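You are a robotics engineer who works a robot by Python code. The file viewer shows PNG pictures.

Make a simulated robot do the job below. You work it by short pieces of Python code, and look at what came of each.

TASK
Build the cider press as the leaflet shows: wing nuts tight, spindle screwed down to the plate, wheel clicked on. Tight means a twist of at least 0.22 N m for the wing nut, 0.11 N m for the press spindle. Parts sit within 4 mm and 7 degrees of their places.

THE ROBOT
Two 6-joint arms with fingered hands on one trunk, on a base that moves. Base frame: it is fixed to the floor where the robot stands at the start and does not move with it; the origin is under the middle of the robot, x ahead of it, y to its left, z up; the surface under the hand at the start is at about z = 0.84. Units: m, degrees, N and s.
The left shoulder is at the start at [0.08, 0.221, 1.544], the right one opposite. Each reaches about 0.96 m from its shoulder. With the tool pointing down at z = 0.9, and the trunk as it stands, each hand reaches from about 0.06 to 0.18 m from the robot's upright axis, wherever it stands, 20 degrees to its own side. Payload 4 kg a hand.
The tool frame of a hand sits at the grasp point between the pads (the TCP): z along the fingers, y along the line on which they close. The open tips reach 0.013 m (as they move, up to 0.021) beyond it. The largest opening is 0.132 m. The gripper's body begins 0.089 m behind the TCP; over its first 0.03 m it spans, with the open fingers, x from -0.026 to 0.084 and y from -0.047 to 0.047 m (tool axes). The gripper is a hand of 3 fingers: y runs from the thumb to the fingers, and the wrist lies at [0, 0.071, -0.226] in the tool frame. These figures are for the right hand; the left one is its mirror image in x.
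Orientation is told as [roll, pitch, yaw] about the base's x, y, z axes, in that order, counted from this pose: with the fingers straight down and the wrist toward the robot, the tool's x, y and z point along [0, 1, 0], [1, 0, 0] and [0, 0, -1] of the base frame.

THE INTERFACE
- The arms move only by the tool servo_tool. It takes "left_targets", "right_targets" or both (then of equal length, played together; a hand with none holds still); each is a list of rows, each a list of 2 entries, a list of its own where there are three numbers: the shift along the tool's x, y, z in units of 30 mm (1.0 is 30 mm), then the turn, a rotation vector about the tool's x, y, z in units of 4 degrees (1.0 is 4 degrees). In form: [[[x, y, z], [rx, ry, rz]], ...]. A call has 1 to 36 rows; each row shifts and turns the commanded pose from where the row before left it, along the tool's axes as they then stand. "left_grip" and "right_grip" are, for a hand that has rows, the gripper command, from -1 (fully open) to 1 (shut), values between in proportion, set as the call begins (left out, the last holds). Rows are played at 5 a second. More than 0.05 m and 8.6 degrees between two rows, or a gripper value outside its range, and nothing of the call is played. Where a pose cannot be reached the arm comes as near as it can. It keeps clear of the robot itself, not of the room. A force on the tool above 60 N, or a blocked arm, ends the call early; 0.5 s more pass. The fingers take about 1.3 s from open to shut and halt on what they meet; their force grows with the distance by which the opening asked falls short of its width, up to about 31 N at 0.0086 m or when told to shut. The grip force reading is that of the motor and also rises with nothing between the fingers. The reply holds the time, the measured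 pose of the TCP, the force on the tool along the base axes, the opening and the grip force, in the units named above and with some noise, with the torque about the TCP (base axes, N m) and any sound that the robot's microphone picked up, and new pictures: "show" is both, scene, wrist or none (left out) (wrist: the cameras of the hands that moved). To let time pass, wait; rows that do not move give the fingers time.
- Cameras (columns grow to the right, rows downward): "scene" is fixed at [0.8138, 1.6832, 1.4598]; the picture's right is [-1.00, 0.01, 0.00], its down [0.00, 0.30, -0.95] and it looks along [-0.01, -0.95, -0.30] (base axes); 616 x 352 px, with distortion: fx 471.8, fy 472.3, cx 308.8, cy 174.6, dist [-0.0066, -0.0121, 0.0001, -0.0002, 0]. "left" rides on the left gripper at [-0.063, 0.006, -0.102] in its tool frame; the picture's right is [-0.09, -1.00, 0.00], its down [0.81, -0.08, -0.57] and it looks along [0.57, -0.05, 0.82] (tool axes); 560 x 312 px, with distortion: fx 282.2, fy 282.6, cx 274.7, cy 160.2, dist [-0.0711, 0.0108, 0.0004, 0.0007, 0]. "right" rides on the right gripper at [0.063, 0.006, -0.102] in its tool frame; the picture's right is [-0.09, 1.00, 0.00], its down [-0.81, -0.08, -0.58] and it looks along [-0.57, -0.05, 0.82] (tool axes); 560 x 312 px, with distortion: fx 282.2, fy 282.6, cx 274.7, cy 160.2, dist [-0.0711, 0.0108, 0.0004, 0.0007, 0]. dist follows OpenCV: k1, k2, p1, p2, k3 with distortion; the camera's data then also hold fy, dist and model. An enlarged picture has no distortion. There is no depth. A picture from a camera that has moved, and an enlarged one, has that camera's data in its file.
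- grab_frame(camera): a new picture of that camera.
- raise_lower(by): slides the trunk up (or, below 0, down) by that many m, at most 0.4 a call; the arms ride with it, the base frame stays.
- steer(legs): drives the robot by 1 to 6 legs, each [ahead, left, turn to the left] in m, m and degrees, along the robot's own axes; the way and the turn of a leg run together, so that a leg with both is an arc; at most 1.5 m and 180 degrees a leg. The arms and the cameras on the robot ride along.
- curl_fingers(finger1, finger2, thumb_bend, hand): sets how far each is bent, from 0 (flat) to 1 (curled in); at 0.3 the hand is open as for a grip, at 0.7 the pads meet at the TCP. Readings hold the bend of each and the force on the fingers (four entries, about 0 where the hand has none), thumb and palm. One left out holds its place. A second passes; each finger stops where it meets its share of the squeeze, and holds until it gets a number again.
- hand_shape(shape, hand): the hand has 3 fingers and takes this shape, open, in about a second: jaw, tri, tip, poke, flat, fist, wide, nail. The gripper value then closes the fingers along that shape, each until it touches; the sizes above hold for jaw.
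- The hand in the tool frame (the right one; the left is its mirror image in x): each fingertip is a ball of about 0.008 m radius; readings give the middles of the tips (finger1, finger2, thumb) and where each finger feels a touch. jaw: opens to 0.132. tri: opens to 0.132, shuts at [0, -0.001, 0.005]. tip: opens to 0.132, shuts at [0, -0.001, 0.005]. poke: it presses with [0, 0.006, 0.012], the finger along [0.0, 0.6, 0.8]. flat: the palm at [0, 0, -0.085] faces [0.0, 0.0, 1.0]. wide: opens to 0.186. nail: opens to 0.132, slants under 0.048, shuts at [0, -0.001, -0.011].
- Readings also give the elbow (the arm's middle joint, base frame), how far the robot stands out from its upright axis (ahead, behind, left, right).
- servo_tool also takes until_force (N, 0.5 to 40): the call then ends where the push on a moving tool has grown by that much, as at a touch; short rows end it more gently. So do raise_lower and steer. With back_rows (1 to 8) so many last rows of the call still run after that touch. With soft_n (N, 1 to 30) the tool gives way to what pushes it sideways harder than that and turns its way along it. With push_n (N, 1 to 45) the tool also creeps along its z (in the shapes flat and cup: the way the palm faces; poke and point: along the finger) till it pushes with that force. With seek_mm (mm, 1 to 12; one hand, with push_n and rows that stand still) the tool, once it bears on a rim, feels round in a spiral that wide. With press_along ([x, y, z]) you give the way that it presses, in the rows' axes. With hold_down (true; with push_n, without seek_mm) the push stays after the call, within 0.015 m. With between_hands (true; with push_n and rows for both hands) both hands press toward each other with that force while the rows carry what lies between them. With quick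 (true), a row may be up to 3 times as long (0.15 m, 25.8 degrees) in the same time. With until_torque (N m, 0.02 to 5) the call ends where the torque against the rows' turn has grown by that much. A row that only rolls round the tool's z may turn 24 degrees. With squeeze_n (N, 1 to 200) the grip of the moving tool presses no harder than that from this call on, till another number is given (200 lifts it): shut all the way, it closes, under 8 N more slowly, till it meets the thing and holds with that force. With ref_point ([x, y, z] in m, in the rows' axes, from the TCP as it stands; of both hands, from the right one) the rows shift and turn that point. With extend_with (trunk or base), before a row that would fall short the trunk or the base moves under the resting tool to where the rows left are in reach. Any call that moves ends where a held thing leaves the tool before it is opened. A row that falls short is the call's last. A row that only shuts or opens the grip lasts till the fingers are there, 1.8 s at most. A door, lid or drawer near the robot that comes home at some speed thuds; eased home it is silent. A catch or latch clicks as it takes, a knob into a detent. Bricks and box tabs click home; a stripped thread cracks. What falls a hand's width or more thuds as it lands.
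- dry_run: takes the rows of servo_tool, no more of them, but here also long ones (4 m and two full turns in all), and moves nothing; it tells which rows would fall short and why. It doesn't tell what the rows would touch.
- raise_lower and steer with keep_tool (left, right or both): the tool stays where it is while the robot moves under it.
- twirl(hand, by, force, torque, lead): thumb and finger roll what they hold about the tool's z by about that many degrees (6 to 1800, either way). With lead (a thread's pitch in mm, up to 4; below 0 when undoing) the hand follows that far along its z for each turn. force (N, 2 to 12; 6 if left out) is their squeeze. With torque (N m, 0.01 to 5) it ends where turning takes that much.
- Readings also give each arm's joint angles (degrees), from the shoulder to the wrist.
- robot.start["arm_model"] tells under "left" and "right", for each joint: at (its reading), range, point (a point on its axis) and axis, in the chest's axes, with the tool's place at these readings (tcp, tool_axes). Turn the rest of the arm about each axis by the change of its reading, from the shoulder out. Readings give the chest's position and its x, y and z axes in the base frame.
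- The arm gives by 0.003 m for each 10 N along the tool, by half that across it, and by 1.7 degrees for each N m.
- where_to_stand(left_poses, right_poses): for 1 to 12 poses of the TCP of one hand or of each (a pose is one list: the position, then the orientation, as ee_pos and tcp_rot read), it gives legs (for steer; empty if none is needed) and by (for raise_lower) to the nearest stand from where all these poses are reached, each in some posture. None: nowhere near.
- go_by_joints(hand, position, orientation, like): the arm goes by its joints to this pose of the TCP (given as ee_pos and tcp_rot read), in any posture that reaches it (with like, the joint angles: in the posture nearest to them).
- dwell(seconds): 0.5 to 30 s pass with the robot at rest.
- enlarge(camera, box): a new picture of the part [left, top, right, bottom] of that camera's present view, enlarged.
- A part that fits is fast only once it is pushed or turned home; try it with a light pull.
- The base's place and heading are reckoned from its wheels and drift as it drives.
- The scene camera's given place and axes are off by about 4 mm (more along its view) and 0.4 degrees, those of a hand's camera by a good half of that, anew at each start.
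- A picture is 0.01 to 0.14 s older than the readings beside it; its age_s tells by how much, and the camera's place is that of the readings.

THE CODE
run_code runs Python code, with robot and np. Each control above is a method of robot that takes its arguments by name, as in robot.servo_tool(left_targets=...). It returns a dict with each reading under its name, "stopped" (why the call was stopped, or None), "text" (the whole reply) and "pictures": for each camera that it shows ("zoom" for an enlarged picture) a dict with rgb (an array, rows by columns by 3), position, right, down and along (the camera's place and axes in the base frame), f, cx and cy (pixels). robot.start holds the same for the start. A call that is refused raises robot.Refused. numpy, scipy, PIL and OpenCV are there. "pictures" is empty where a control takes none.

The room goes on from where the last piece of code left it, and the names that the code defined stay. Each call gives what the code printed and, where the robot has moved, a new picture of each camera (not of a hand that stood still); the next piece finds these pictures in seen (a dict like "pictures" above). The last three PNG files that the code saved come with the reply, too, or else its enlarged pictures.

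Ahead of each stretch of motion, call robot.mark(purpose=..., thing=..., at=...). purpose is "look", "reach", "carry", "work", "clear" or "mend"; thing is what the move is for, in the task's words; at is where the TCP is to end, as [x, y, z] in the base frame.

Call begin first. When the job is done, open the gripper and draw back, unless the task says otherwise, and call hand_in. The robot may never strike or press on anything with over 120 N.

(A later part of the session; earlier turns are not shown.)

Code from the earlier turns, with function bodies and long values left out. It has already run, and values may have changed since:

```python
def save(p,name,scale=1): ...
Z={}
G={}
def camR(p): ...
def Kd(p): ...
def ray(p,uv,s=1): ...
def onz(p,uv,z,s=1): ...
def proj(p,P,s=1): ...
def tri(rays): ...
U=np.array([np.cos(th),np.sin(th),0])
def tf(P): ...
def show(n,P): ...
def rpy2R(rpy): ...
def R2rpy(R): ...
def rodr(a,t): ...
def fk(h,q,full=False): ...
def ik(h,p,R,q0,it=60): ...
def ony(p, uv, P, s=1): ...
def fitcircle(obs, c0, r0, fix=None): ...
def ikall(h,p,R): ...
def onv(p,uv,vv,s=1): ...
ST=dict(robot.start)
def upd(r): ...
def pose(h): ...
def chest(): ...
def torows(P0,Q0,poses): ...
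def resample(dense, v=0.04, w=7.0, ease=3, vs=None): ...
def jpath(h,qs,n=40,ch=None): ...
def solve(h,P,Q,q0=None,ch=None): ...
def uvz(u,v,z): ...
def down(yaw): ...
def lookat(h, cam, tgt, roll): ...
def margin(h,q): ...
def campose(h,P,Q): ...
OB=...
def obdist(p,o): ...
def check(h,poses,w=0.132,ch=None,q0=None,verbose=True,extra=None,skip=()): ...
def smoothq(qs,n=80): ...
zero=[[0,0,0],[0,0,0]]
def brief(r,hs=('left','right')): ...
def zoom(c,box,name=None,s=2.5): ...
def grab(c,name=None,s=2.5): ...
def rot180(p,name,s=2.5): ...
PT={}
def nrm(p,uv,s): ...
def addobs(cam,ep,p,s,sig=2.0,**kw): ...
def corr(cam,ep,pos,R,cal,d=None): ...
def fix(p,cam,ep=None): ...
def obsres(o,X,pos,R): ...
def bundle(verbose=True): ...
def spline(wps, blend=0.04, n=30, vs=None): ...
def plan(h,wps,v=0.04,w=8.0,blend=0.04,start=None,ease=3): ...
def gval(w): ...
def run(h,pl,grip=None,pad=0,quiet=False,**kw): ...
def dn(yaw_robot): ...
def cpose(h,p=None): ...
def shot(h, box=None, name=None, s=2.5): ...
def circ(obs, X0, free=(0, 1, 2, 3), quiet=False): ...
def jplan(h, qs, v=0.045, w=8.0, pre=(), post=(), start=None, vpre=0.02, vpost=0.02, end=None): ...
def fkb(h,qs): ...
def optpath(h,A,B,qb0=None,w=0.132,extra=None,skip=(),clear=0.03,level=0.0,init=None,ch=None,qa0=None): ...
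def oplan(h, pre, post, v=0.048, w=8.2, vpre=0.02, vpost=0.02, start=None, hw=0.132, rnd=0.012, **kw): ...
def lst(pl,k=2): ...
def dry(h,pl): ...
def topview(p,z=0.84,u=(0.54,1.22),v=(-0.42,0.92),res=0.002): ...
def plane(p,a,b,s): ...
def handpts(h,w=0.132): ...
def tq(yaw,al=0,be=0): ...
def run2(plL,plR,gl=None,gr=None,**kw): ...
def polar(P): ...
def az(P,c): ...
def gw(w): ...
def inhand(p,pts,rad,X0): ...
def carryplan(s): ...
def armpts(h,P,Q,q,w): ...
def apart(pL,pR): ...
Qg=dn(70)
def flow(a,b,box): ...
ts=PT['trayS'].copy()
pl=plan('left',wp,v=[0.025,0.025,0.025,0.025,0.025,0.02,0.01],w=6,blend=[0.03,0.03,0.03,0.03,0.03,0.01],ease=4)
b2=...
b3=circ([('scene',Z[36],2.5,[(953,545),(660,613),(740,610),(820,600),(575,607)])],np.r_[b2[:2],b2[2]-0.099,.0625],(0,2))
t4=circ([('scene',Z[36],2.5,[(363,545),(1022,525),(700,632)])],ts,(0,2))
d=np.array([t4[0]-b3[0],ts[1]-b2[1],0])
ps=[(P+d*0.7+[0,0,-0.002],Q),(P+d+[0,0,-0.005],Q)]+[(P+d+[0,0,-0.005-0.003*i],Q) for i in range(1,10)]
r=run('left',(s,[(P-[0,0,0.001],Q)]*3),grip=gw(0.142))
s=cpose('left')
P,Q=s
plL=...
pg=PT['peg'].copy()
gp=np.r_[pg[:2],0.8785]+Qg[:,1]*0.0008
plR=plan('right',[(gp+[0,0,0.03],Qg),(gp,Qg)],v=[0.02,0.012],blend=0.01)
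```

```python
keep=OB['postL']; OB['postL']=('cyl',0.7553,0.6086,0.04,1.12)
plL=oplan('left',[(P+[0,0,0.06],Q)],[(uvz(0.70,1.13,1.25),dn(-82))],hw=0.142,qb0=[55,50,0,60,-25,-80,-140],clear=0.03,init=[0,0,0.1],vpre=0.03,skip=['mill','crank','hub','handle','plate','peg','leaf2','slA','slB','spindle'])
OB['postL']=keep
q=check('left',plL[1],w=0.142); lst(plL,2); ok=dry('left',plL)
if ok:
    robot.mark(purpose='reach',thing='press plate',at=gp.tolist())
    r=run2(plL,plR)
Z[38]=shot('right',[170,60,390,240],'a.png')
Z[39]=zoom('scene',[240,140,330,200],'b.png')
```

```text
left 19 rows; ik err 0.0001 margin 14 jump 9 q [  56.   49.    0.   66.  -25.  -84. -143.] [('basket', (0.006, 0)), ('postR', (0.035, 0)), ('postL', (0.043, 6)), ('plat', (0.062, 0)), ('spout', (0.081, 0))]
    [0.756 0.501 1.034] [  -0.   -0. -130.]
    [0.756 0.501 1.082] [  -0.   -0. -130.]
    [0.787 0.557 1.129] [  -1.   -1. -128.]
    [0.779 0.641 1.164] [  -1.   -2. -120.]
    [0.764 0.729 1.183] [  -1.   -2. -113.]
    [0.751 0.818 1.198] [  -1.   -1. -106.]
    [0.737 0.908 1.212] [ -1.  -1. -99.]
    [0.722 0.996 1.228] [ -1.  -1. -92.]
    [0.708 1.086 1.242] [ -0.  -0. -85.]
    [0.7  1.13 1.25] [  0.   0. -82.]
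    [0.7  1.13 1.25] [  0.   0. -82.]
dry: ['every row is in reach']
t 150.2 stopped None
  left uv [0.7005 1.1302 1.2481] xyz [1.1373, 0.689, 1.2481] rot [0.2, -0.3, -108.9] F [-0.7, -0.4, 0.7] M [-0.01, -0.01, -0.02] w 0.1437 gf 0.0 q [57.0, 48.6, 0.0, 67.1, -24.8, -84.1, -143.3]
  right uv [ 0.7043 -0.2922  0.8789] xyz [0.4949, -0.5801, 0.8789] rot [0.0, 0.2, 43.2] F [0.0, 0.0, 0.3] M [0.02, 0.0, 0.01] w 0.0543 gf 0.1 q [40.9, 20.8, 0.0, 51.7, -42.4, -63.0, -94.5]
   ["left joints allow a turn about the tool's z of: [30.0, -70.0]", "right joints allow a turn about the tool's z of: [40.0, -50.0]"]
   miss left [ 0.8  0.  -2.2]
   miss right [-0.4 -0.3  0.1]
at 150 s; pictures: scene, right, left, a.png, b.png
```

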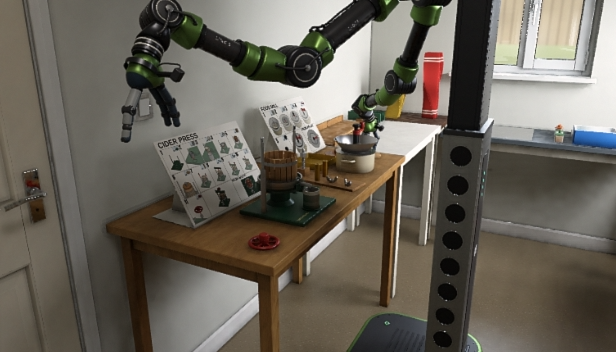

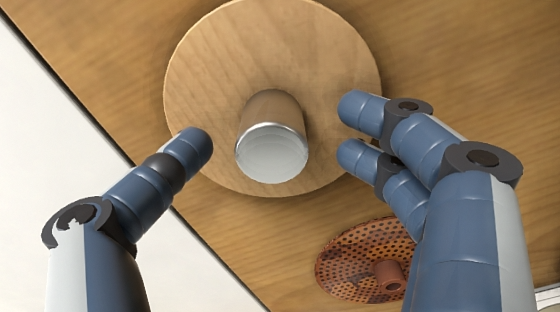

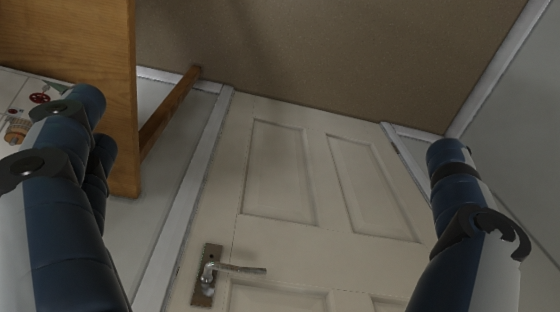

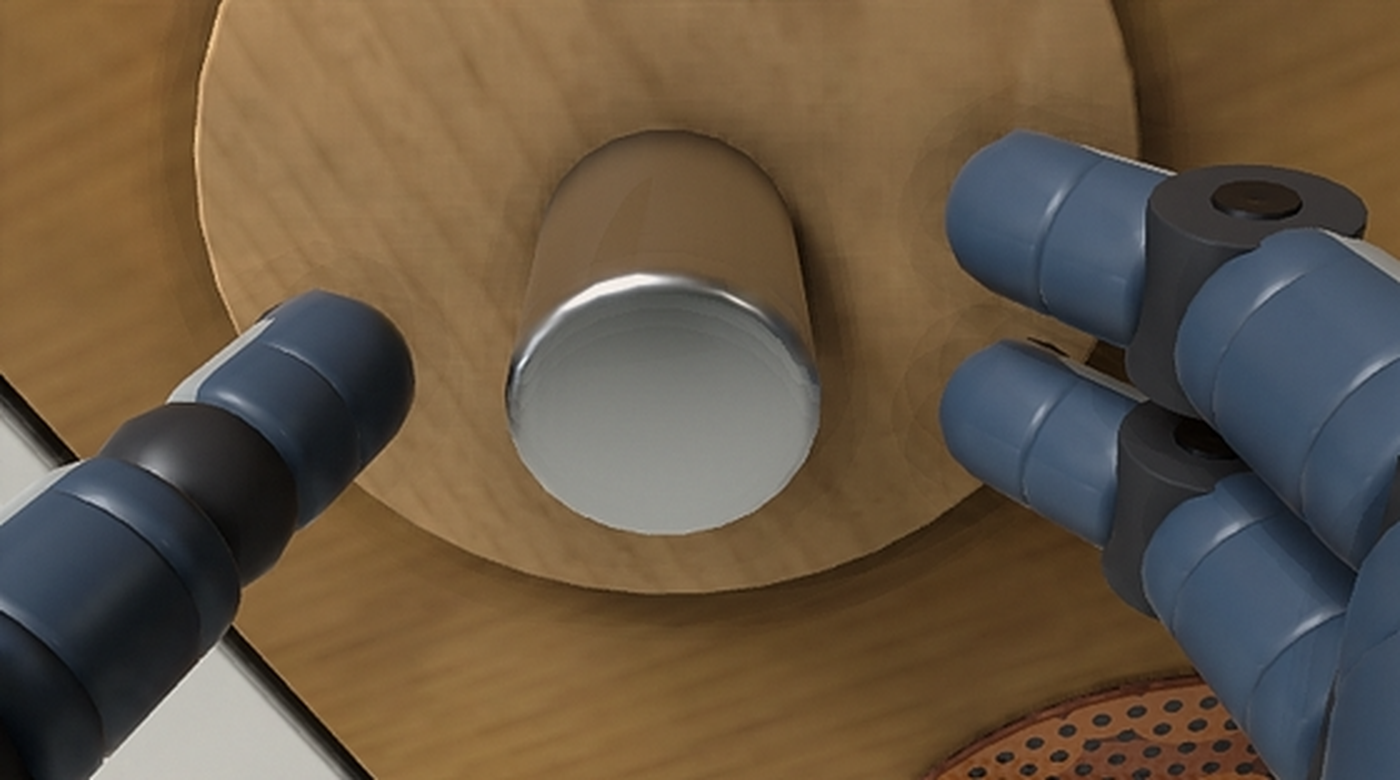

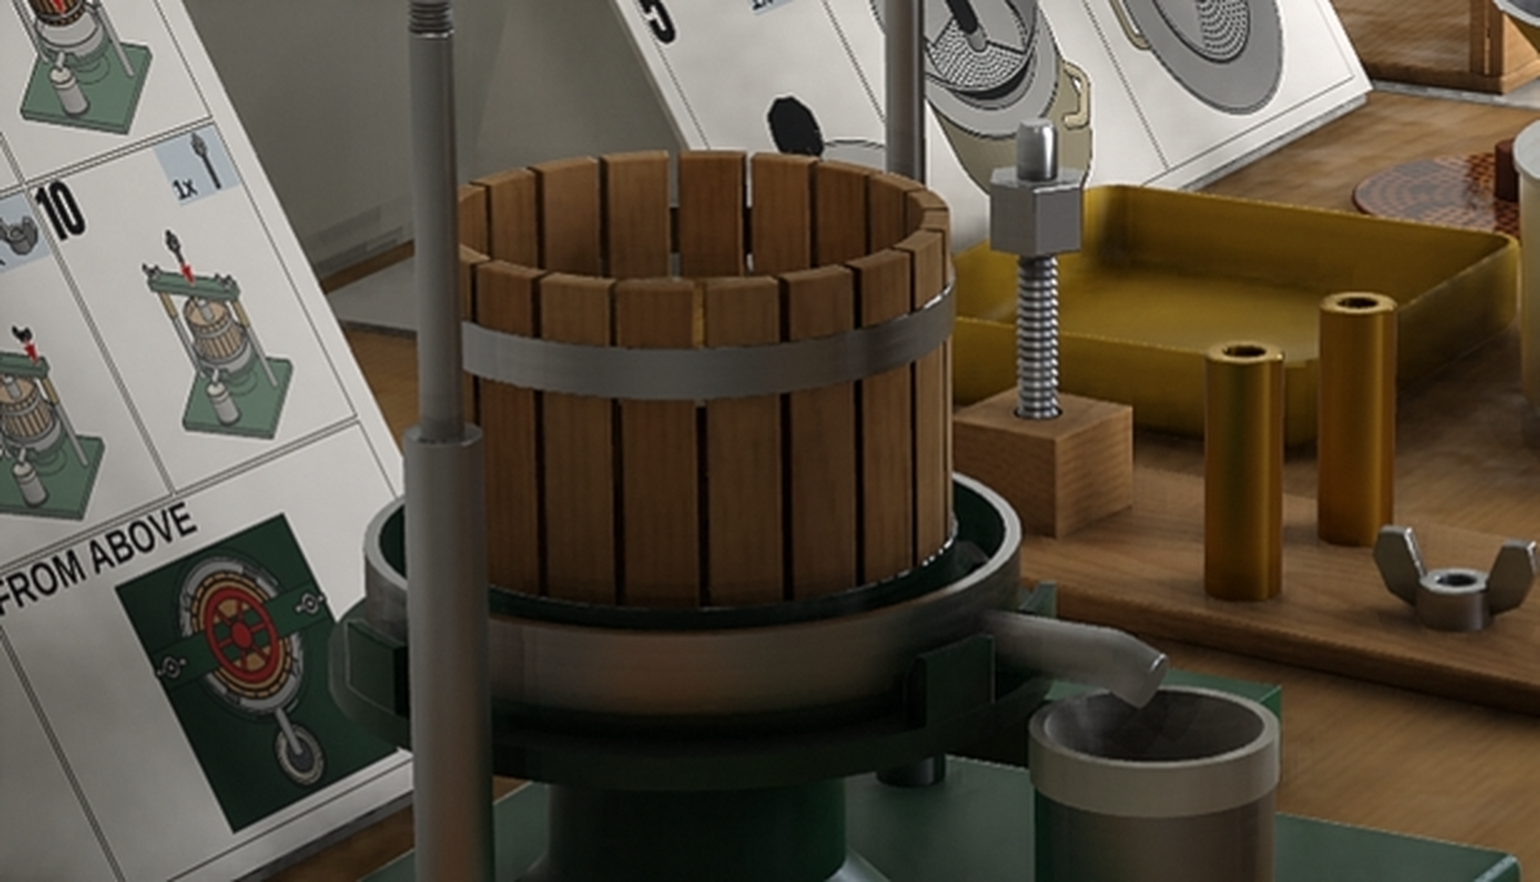

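```python
r=upd(robot.servo_tool(right_targets=[zero],right_grip=1.0,squeeze_n=18)); brief(r,('right',)); print(r['right_fingertips'],r['right_finger forces'])
Z[40]=shot('right',[140,0,410,240],'a.png')
s=cpose('right');P,Q=s
oP=Q.T@(PT['plate'][:3]-P); print(oP)
exP=np.array([np.r_[oP+[0.046*np.cos(a),0.046*np.sin(a),0.005],0.009] for a in np.radians(np.arange(0,360,20))])
Qe=dn(150); bc=np.r_[0.9001,0.1048,1.034]
hovP=bc+[0,0,0.012+0.008]-Qe@oP
pl=oplan('right',[(P+[0,0,0.03],Q)],[(hovP+[0,0,0.018],Qe),(hovP,Qe)],hw=0.03,qb0=[-53,25,0,80,-40,-90,-100],clear=0.035,init=-0.1*U+[0,0,0.14],extra=exP,level=0.3,vpost=0.012,skip=['plate','peg','wall','leaf1','leaf2','wheel'])
check('right',pl[1],w=0.03,extra=exP,skip=['plate','peg']); lst(pl,2); ok=dry('right',pl)
```

```text
t 152.0 stopped None
  right uv [ 0.7038 -0.2928  0.8784] xyz [0.4942, -0.5804, 0.8784] rot [0.0, 0.2, 43.3] F [0.8, -0.5, 0.5] M [0.01, 0.02, 0.04] w 0.0241 gf 9.7 q [40.9, 20.7, 0.0, 51.7, -42.4, -63.0, -94.4]
   ["right joints allow a turn about the tool's z of: [40.0, -50.0]"]
[[0.0114, 0.0174, 0.0046], [-0.0126, 0.0161, 0.0054], [0.0006, -0.0227, 0.0039]] [2.3, 2.2, 0.0, 0.0, 4.1, 0.1]
[ 0.0002 -0.0009  0.0257]
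right 27 rows; ik err 0.0001 margin 16 jump 6 q [ -53.   29.    0.   73.  -40.  -95. -103.] [('table', (0.005, 0)), ('basket', (0.006, 26)), ('mill', (0.033, 6)), ('postR', (0.034, 20)), ('postL', (0.044, 26))]
    [ 0.704 -0.292  0.885] [ 0.  0. 70.]
    [ 0.71  -0.286  0.917] [ 0.  0. 71.]
    [ 0.756 -0.252  0.979] [ 0.  0. 79.]
    [ 0.8   -0.192  1.037] [ 0.  0. 87.]
    [ 0.824 -0.105  1.067] [ 1.  0. 96.]
    [ 0.832 -0.011  1.078] [  1.  -0. 103.]
    [0.836 0.084 1.083] [  0.  -0. 111.]
    [0.845 0.179 1.088] [ -0.  -0. 118.]
    [0.856 0.273 1.096] [ -1.   0. 126.]
    [0.858 0.368 1.107] [ -2.   0. 134.]
    [0.827 0.456 1.111] [ -2.   0. 142.]
    [0.774 0.496 1.101] [ -1.   0. 148.]
    [0.754 0.503 1.092] [  0.   0. 150.]
    [0.754 0.503 1.08 ] [  0.   0. 150.]
    [0.754 0.503 1.08 ] [  0.   0. 150.]
dry: ['every row is in reach']
at 152 s; pictures: scene, right, a.png
```

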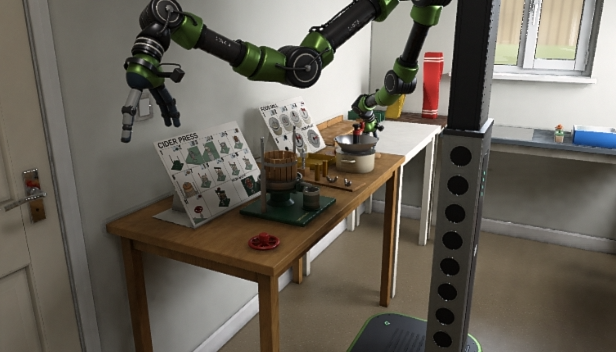

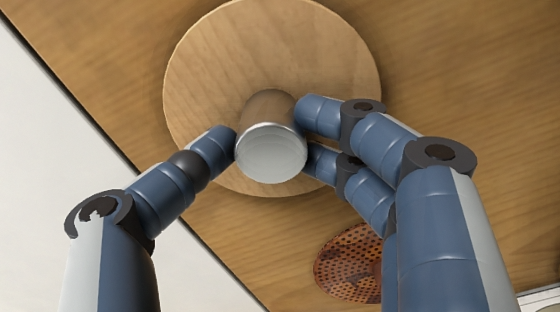

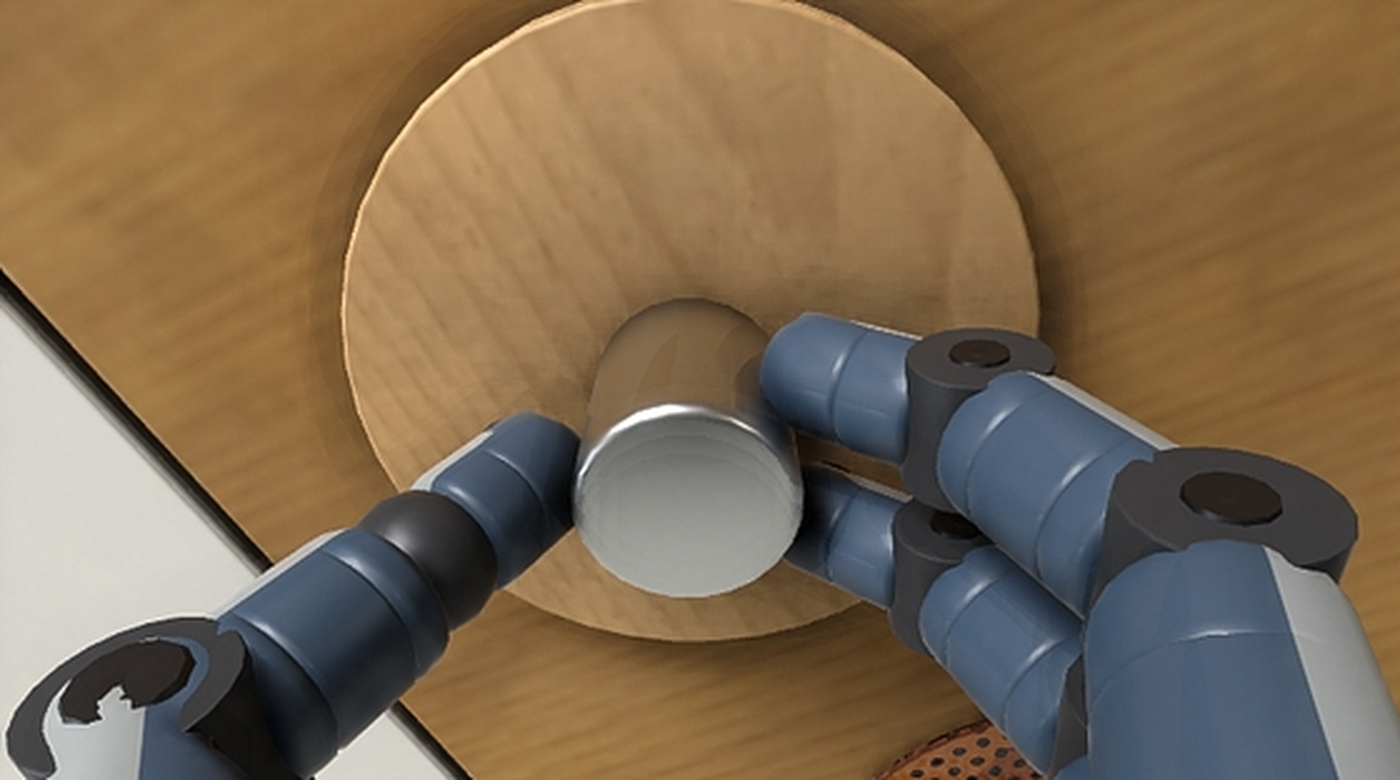

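```python
robot.mark(purpose='carry',thing='press plate',at=(hovP-[0,0,0.037]).tolist())
r=run('right',(pl[0],[pl[0]]*3+pl[1])); print(r['right_fingertips'],r['right_finger forces'])
G['r23']=shot('right',None,'a.png')
Z[41]=zoom('scene',[245,130,325,180],'b.png')
```

```text
t 159.0 stopped None
  right uv [0.7585 0.5019 1.0807] xyz [0.9037, 0.1028, 1.0807] rot [-0.1, 0.0, 122.7] F [-0.7, -0.4, -2.8] M [0.02, 0.03, 0.01] w 0.0236 gf 18.2 q [-53.2, 28.6, 0.0, 74.1, -40.1, -95.4, -103.0]
   ["right joints allow a turn about the tool's z of: [40.0, -70.0]"]
   cam-pose [0.9035 0.1033 1.0806] miss mm [ 3.7 -2.4  0.9] deg [-0.   -0.01 -0.37]
[[0.0118, 0.015, 0.0052], [-0.0121, 0.0144, 0.0049], [0.0003, -0.0225, 0.0031]] [10.3, 7.0, 0.0, 0.0, 15.2, 0.0]
at 159 s; pictures: scene, right, a.png, b.png
```

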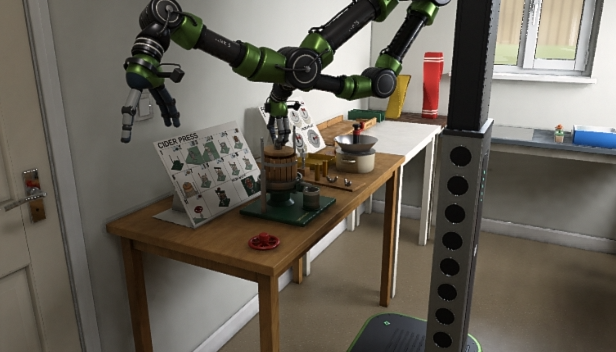

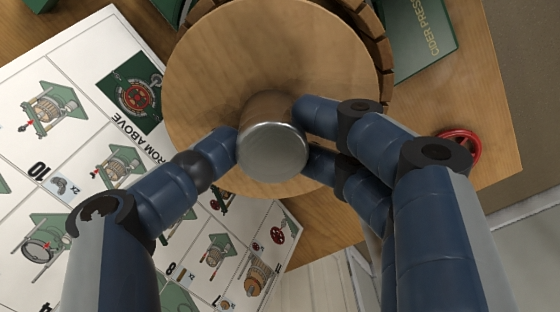

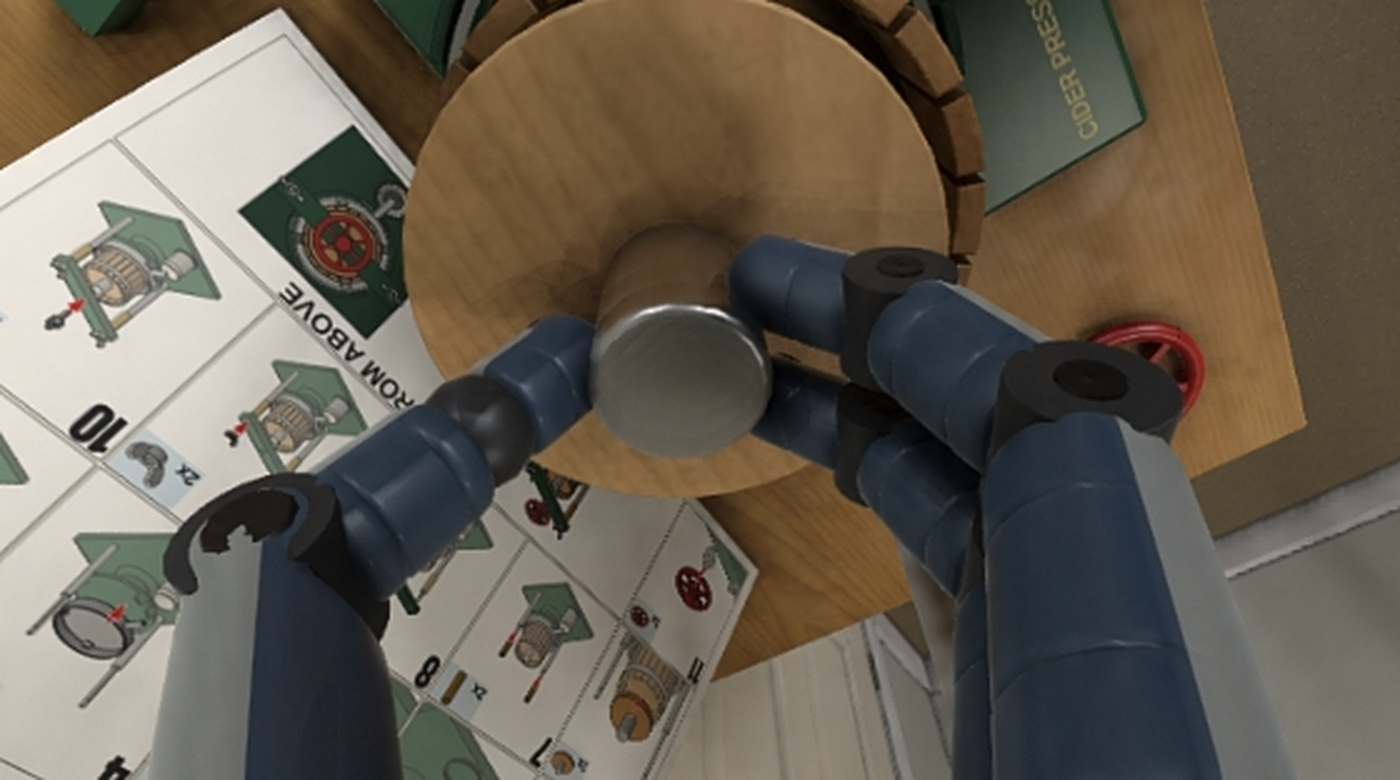

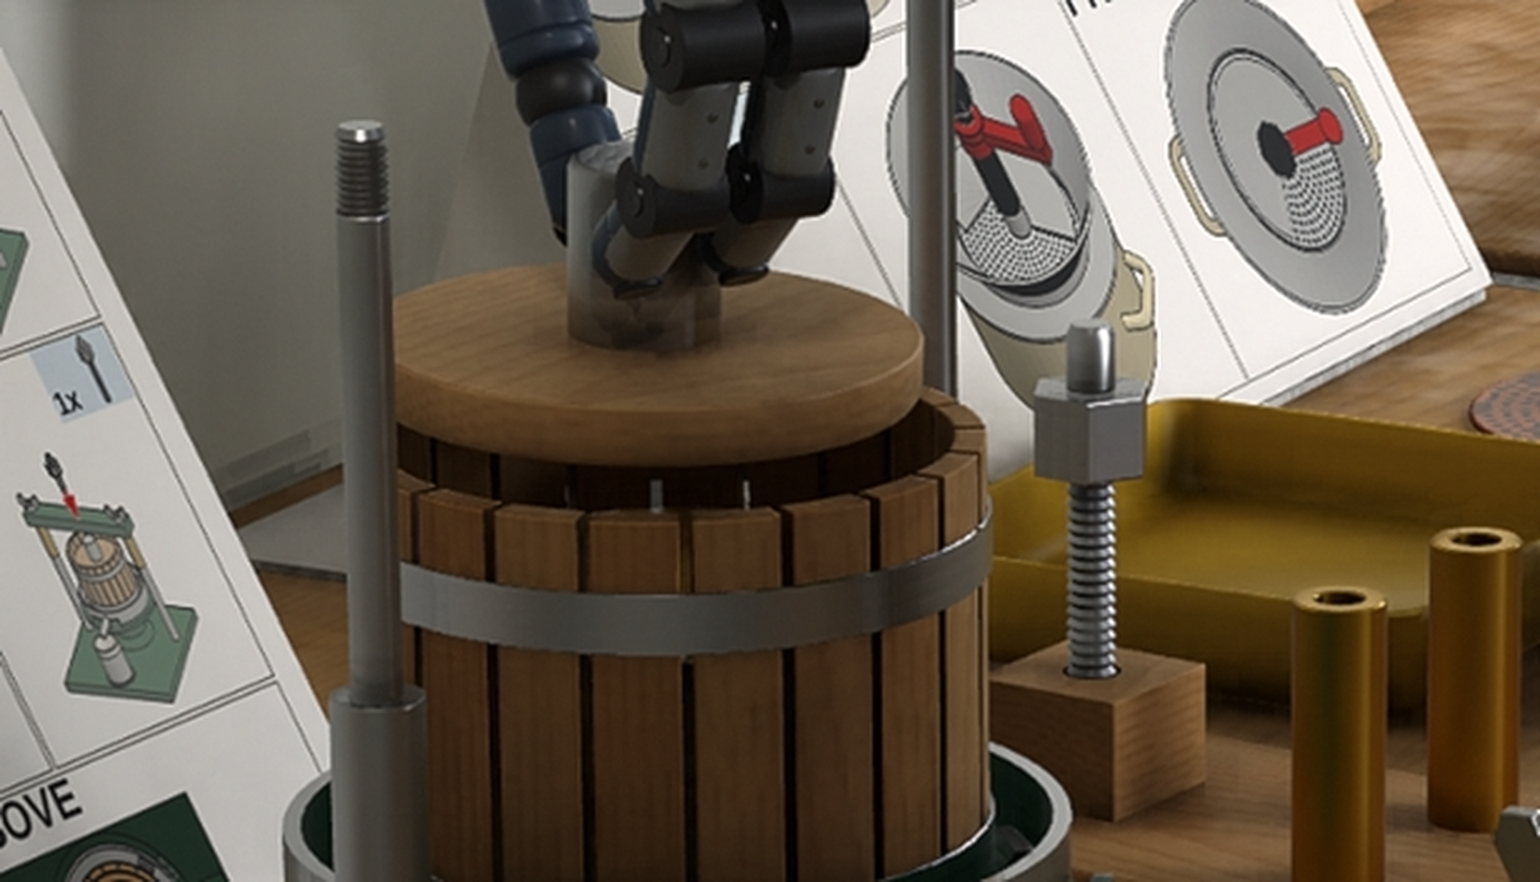

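```python
p1=circ([('right',G['r23'],2.5,[(404,235),(947,222),(680,496),(470,70),(885,68),(545,467),(790,475)]),('scene',Z[41],2.5,[(923,342),(650,410),(500,268)])],[.904,.103,1.055,.0543],(0,1,2))
b4=circ([('right',G['r23'],2.5,[(985,190),(962,72),(920,8),(455,62),(978,250)]),('scene',Z[41],2.5,[(988,428),(640,522),(740,521),(530,517)])],[.9,.105,1.034,.0625],(0,1,2))
d=b4[:3]-p1[:3]; print(d*1000); d[2]=0
s=cpose('right');P,Q=s
ps=[(P+d*0.6,Q),(P+d+[0,0,-0.002],Q),(P+d+[0,0,-0.004],Q)]+[(P+d+[0,0,-0.004-0.004*i],Q) for i in range(1,11)]
if np.linalg.norm(d)<0.008:
    r=run('right',(s,ps),until_force=5)
G['r24']=shot('right',None,'a.png')
Z[42]=zoom('scene',[245,130,325,180],'b.png')
```

```text
fit [0.9035 0.1018 1.0543 0.0543] uv [0.7588 0.5009] rms px 4.7
fit [0.8996 0.106  1.0336 0.0625] uv [0.7535 0.5028] rms px 1.5
[ -3.8462   4.1679 -20.6693]
t 162.5 stopped stopped in row 13 (right hand): the force on the tool changed by as much as was asked; the commanded pose now lies on the row's line, as far along as the tool got
  right uv [0.7539 0.5051 1.0423] xyz [0.901, 0.1078, 1.0423] rot [-0.1, 0.0, 122.7] F [-0.1, 0.5, -2.2] M [0.05, -0.02, -0.03] w 0.0242 gf 18.4 q [-53.8, 27.9, 0.0, 68.7, -39.8, -91.2, -98.6]
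   ["right joints allow a turn about the tool's z of: [50.0, -70.0]", "stopped in row 13 (right hand): the force on the tool changed by as much as was asked; the commanded pose now lies on the row's line, as far along as the tool got"]
   cam-pose [0.9003 0.1078 1.0422] miss mm [0.6 0.3 5.6] deg [ 0.   -0.06  0.02]
at 162 s; pictures: scene, right, a.png, b.png
```

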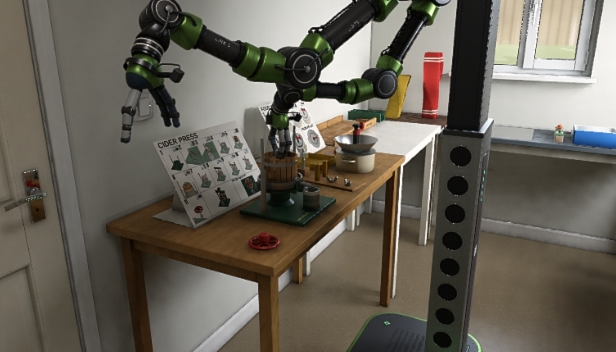

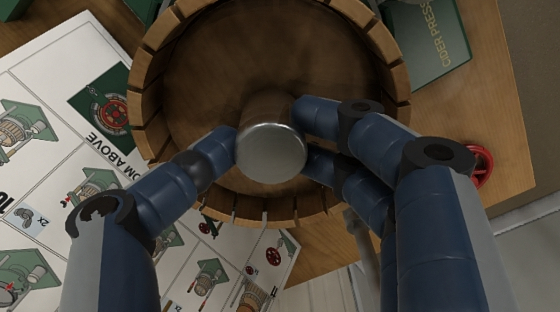

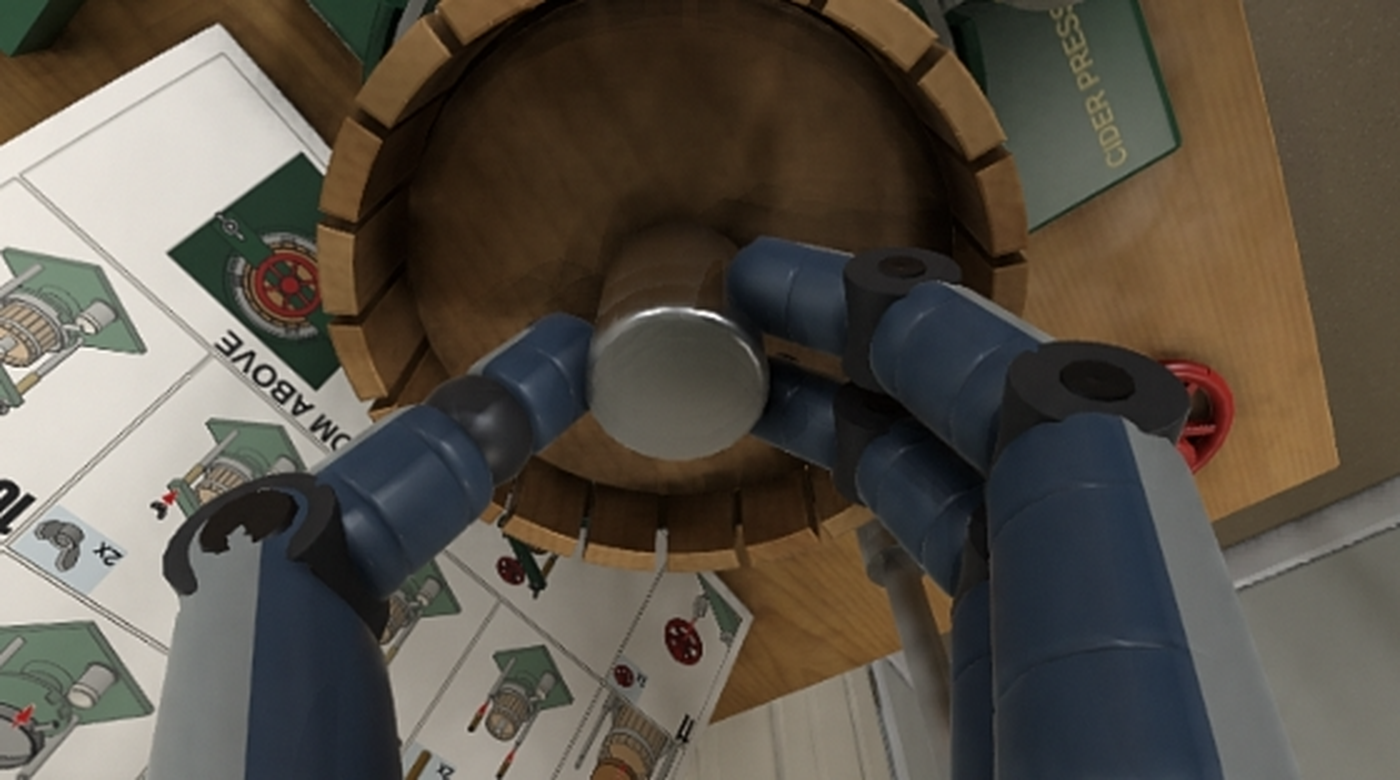

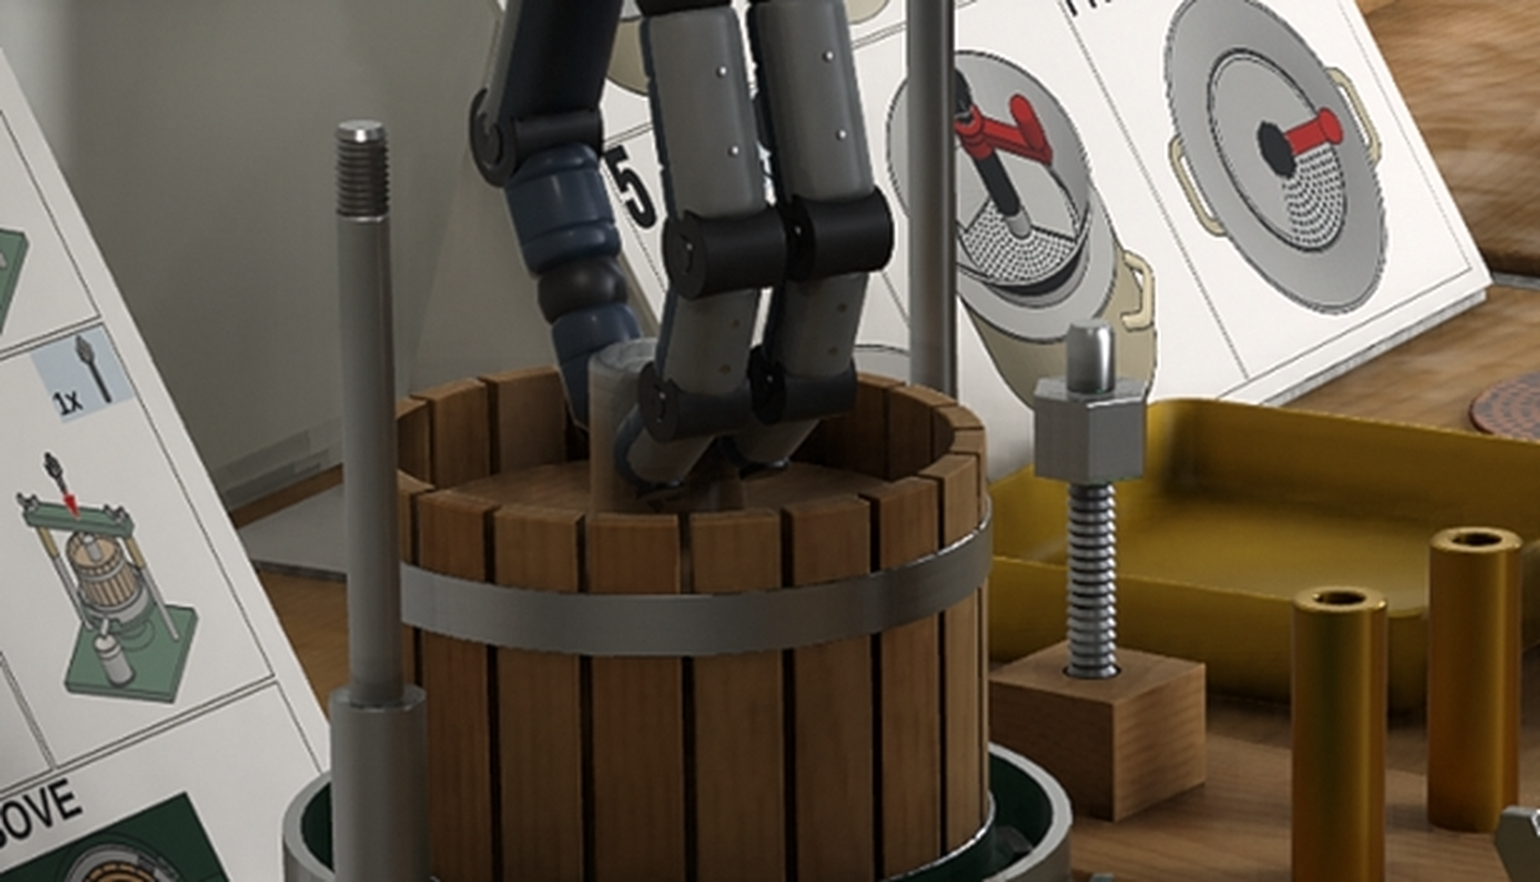

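```python
for n in('plate','peg'): OB.pop(n,None)
OB.update(pegS=('cyl',0.754,0.503,0.015,1.052),beam=('box',0.697,0.95,0.29,0.33,0.863),board=('box',0.57,0.91,0.09,0.23,0.85),nut1=('cyl',0.6927,0.1891,0.022,0.876),nut2=('cyl',0.6178,0.2026,0.022,0.876))
FAR=['wall','leaf2','wheel','handle']
sB=PT['slB'].copy(); sA=PT['slA'].copy(); print(sB,sA)
s=cpose('right');P,Q=s
Qk=dn(140); gk=np.r_[sB[:2],sB[2]-0.007]+Qk[:,1]*0.002
pl=oplan('right',[(P+[0,0,0.03],Q)],[(gk+[0,0,0.04],Qk),(gk,Qk)],hw=0.048,qb0=[-15,0,0,95,-35,-85,-115],clear=0.03,init=-0.1*U+[0,0,0.06],vpost=0.016,skip=FAR)
check('right',pl[1],w=0.048); lst(pl,2)
if dry('right',pl):
    robot.mark(purpose='clear',thing='press plate',at=(P+[0,0,0.03]).tolist())
    r=upd(robot.servo_tool(right_targets=[zero],right_grip=gw(0.048))); brief(r,('right',))
```

```text
[ 0.7614 -0.1725  0.9199] [ 0.7277 -0.2222  0.9199]
right 16 rows; ik err 0.0001 margin 11 jump 10 q [ -23.   -1.    0.   86.  -38.  -69. -108.] [('basket', (0.001, 0)), ('pegS', (0.006, 0)), ('slB', (0.01, 15)), ('spindle', (0.02, 14)), ('nut1', (0.025, 15))]
    [0.753 0.505 1.049] [ -0.   0. 150.]
    [0.746 0.497 1.077] [ -0.   1. 149.]
    [0.681 0.45  1.091] [ -2.   6. 146.]
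    [0.681 0.364 1.061] [ -2.   5. 143.]
    [0.715 0.288 1.015] [ -1.   3. 142.]
    [0.746 0.218 0.972] [ -0.   1. 140.]
    [0.755 0.193 0.945] [  0.   0. 140.]
    [0.755 0.193 0.918] [  0.   0. 140.]
    [0.755 0.193 0.913] [  0.   0. 140.]
dry: ['every row is in reach']
t 163.7 stopped None
  right uv [0.7526 0.5055 1.0425] xyz [0.9001, 0.1087, 1.0425] rot [-0.1, 0.0, 122.6] F [-0.4, 0.2, -0.4] M [0.02, 0.01, -0.02] w 0.0472 gf 0.0 q [-53.8, 27.9, 0.0, 68.7, -39.9, -91.2, -98.6]
   ["right joints allow a turn about the tool's z of: [50.0, -70.0]"]
at 164 s; pictures: scene, right
```

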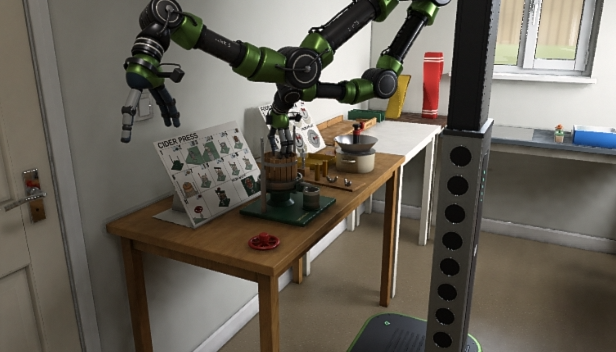

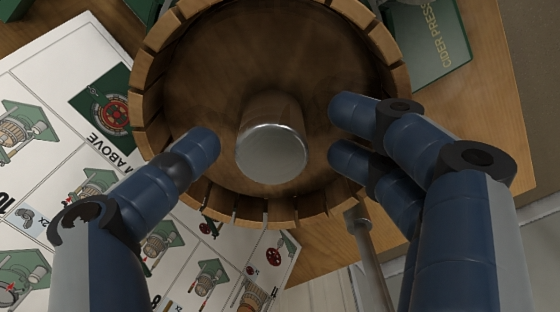

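```python
import re,json
def predmiss(h,pl):
    rows=torows(*pl[0],pl[1][1::2]+[pl[1][-1]]) if len(pl[1])>36 else torows(*pl[0],pl[1])
    t=robot.dry_run(**{h+'_targets':rows})['text']; m=re.search(h+r' fingertips at the last pose[^:]*: (\[\[.*?\]\])',t)
    F=np.array(json.loads(m.group(1))); P,Q=pl[1][-1]; return (F-(np.array(ST[h+'_fingertips'])@Q.T+P)).mean(0)
print('predicted miss',predmiss('right',pl)*1000)
robot.mark(purpose='reach',thing='brass sleeve',at=gk.tolist())
r=run('right',pl)
Z[43]=shot('right',[170,40,390,220],'a.png')
Z[44]=zoom('scene',[285,145,350,195],'b.png')
```

```text
predicted miss [-0.7834  0.159  -1.9455]
t 167.2 stopped None
  right uv [0.7543 0.1935 0.9126] xyz [0.7599, -0.17, 0.9126] rot [0.0, 0.0, 113.0] F [-0.6, -0.1, 0.1] M [0.01, -0.02, 0.03] w 0.0477 gf 0.0 q [-23.5, -1.5, 0.0, 86.6, -37.8, -69.3, -107.8]
   ["right joints allow a turn about the tool's z of: [90.0, -50.0]"]
   cam-pose [ 0.7587 -0.1707  0.9125] miss mm [-1.9 -0.1 -0.5] deg [-0.01  0.04  0.03]
at 167 s; pictures: scene, right, a.png, b.png
```

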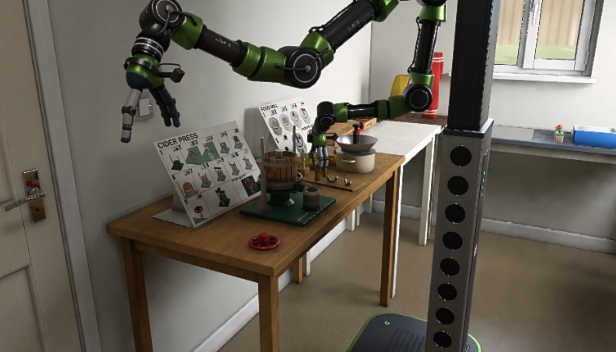

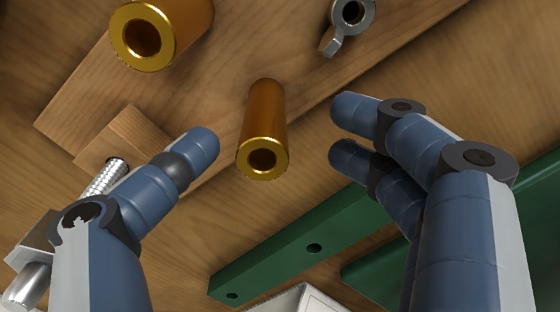

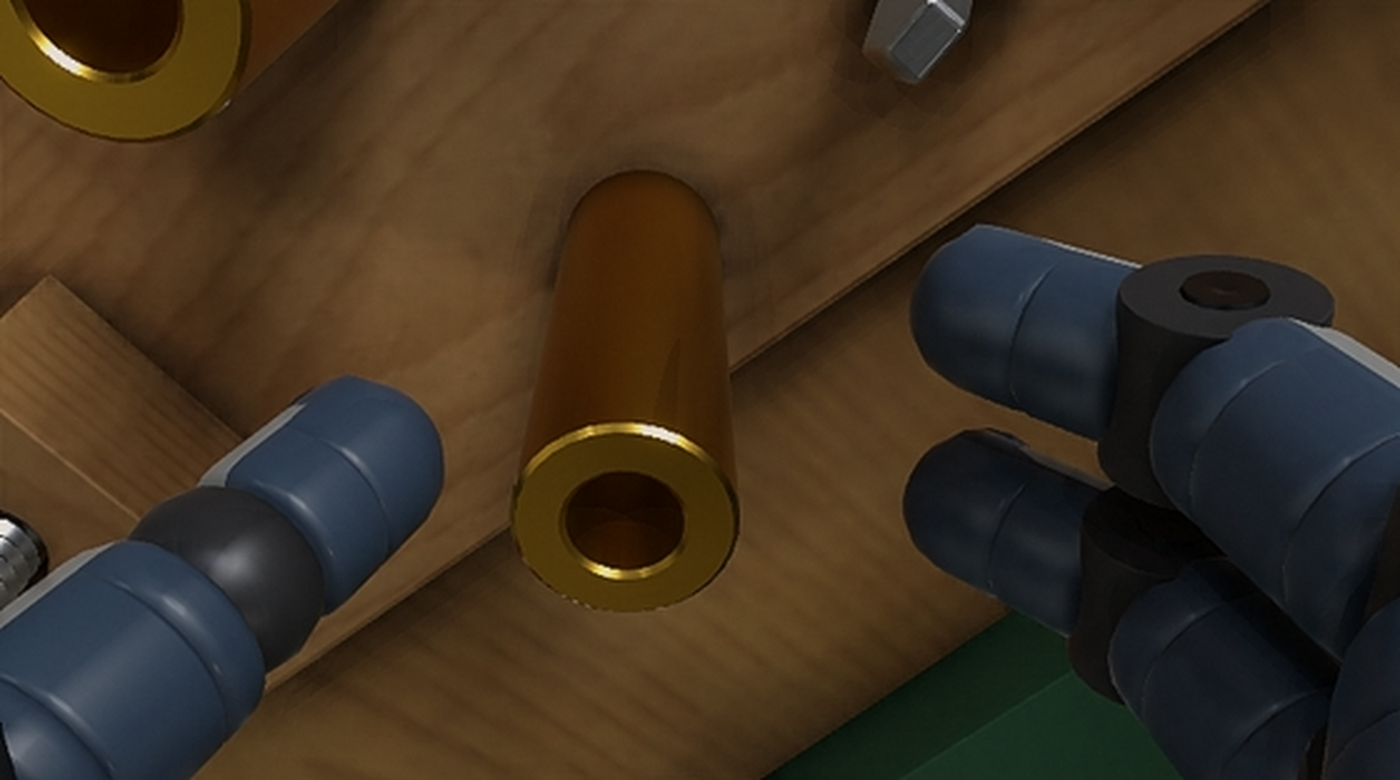

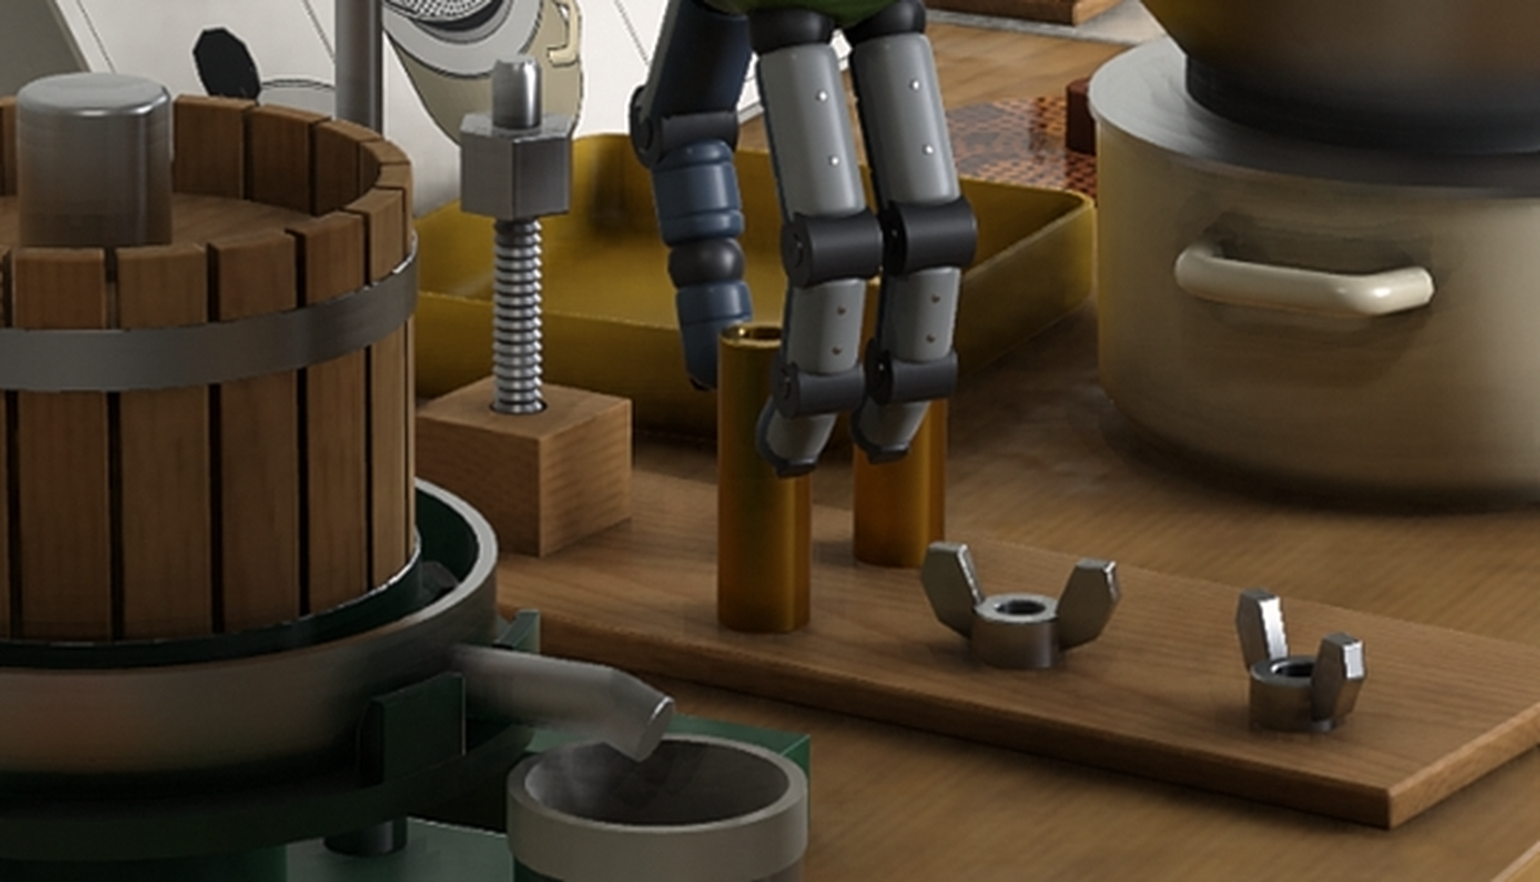

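```python
G['r25']=shot('right',None,'b.png')
addobs('right',1,Z[43],2.5,slB=(625,521))
k1=circ([('right',Z[43],2.5,[(510,515),(625,421),(741,515),(625,612)])],np.r_[sB,.0105],(0,1,3))
print('hole',circ([('right',Z[43],2.5,[(566,521),(626,471),(684,521),(625,571)])],k1,(3,))[3])
kb=circ([('right',Z[43],2.5,[(643,170),(570,215),(718,222),(600,182),(690,185)])],np.r_[k1[:2],.85,k1[3]],(2,))
P,Q=cpose('right'); o=Q.T@(k1[:3]-P); print('in tool',o)
d=Q@np.array([o[0],o[1]+0.0025,0]); print(d*1000)
r=run('right',((P,Q),[(P+d,Q)]),grip=1.0,pad=8,squeeze_n=9); print(r['right_fingertips'],r['right_finger forces'])
Z[45]=shot('right',[170,40,390,220],'a.png')
```

```text
fit [ 0.7616 -0.1741  0.9199  0.0111] uv [0.7576 0.1906] rms px 0.5
fit [ 0.7616 -0.1741  0.9199  0.0057] uv [0.7576 0.1906] rms px 1.1
hole 0.005716358299270388
fit [ 0.7616 -0.1741  0.852   0.0111] uv [0.7576 0.1906] rms px 0.5
in tool [-0.0013 -0.0043 -0.0075]
[ 1.9206 -1.1382 -0.001 ]
t 169.2 stopped None
  right uv [0.756  0.1914 0.9105] xyz [0.7605, -0.1727, 0.9105] rot [-0.1, 0.0, 113.0] F [0.9, -0.8, -1.0] M [0.01, -0.01, -0.02] w 0.0103 gf 8.9 q [-23.2, -1.1, 0.0, 86.2, -37.8, -69.0, -107.9]
   ["right joints allow a turn about the tool's z of: [90.0, -50.0]"]
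   cam-pose [ 0.7604 -0.1718  0.9107] miss mm [-0.2 -0.  -1.8] deg [ 0.03 -0.12 -0.05]
[[0.0119, 0.0141, 0.0065], [-0.0119, 0.0144, 0.0045], [0.0, -0.0143, 0.0048]] [5.0, 4.0, 0.0, 0.0, 9.7, 0.0]
at 169 s; pictures: scene, right, b.png, a.png
```

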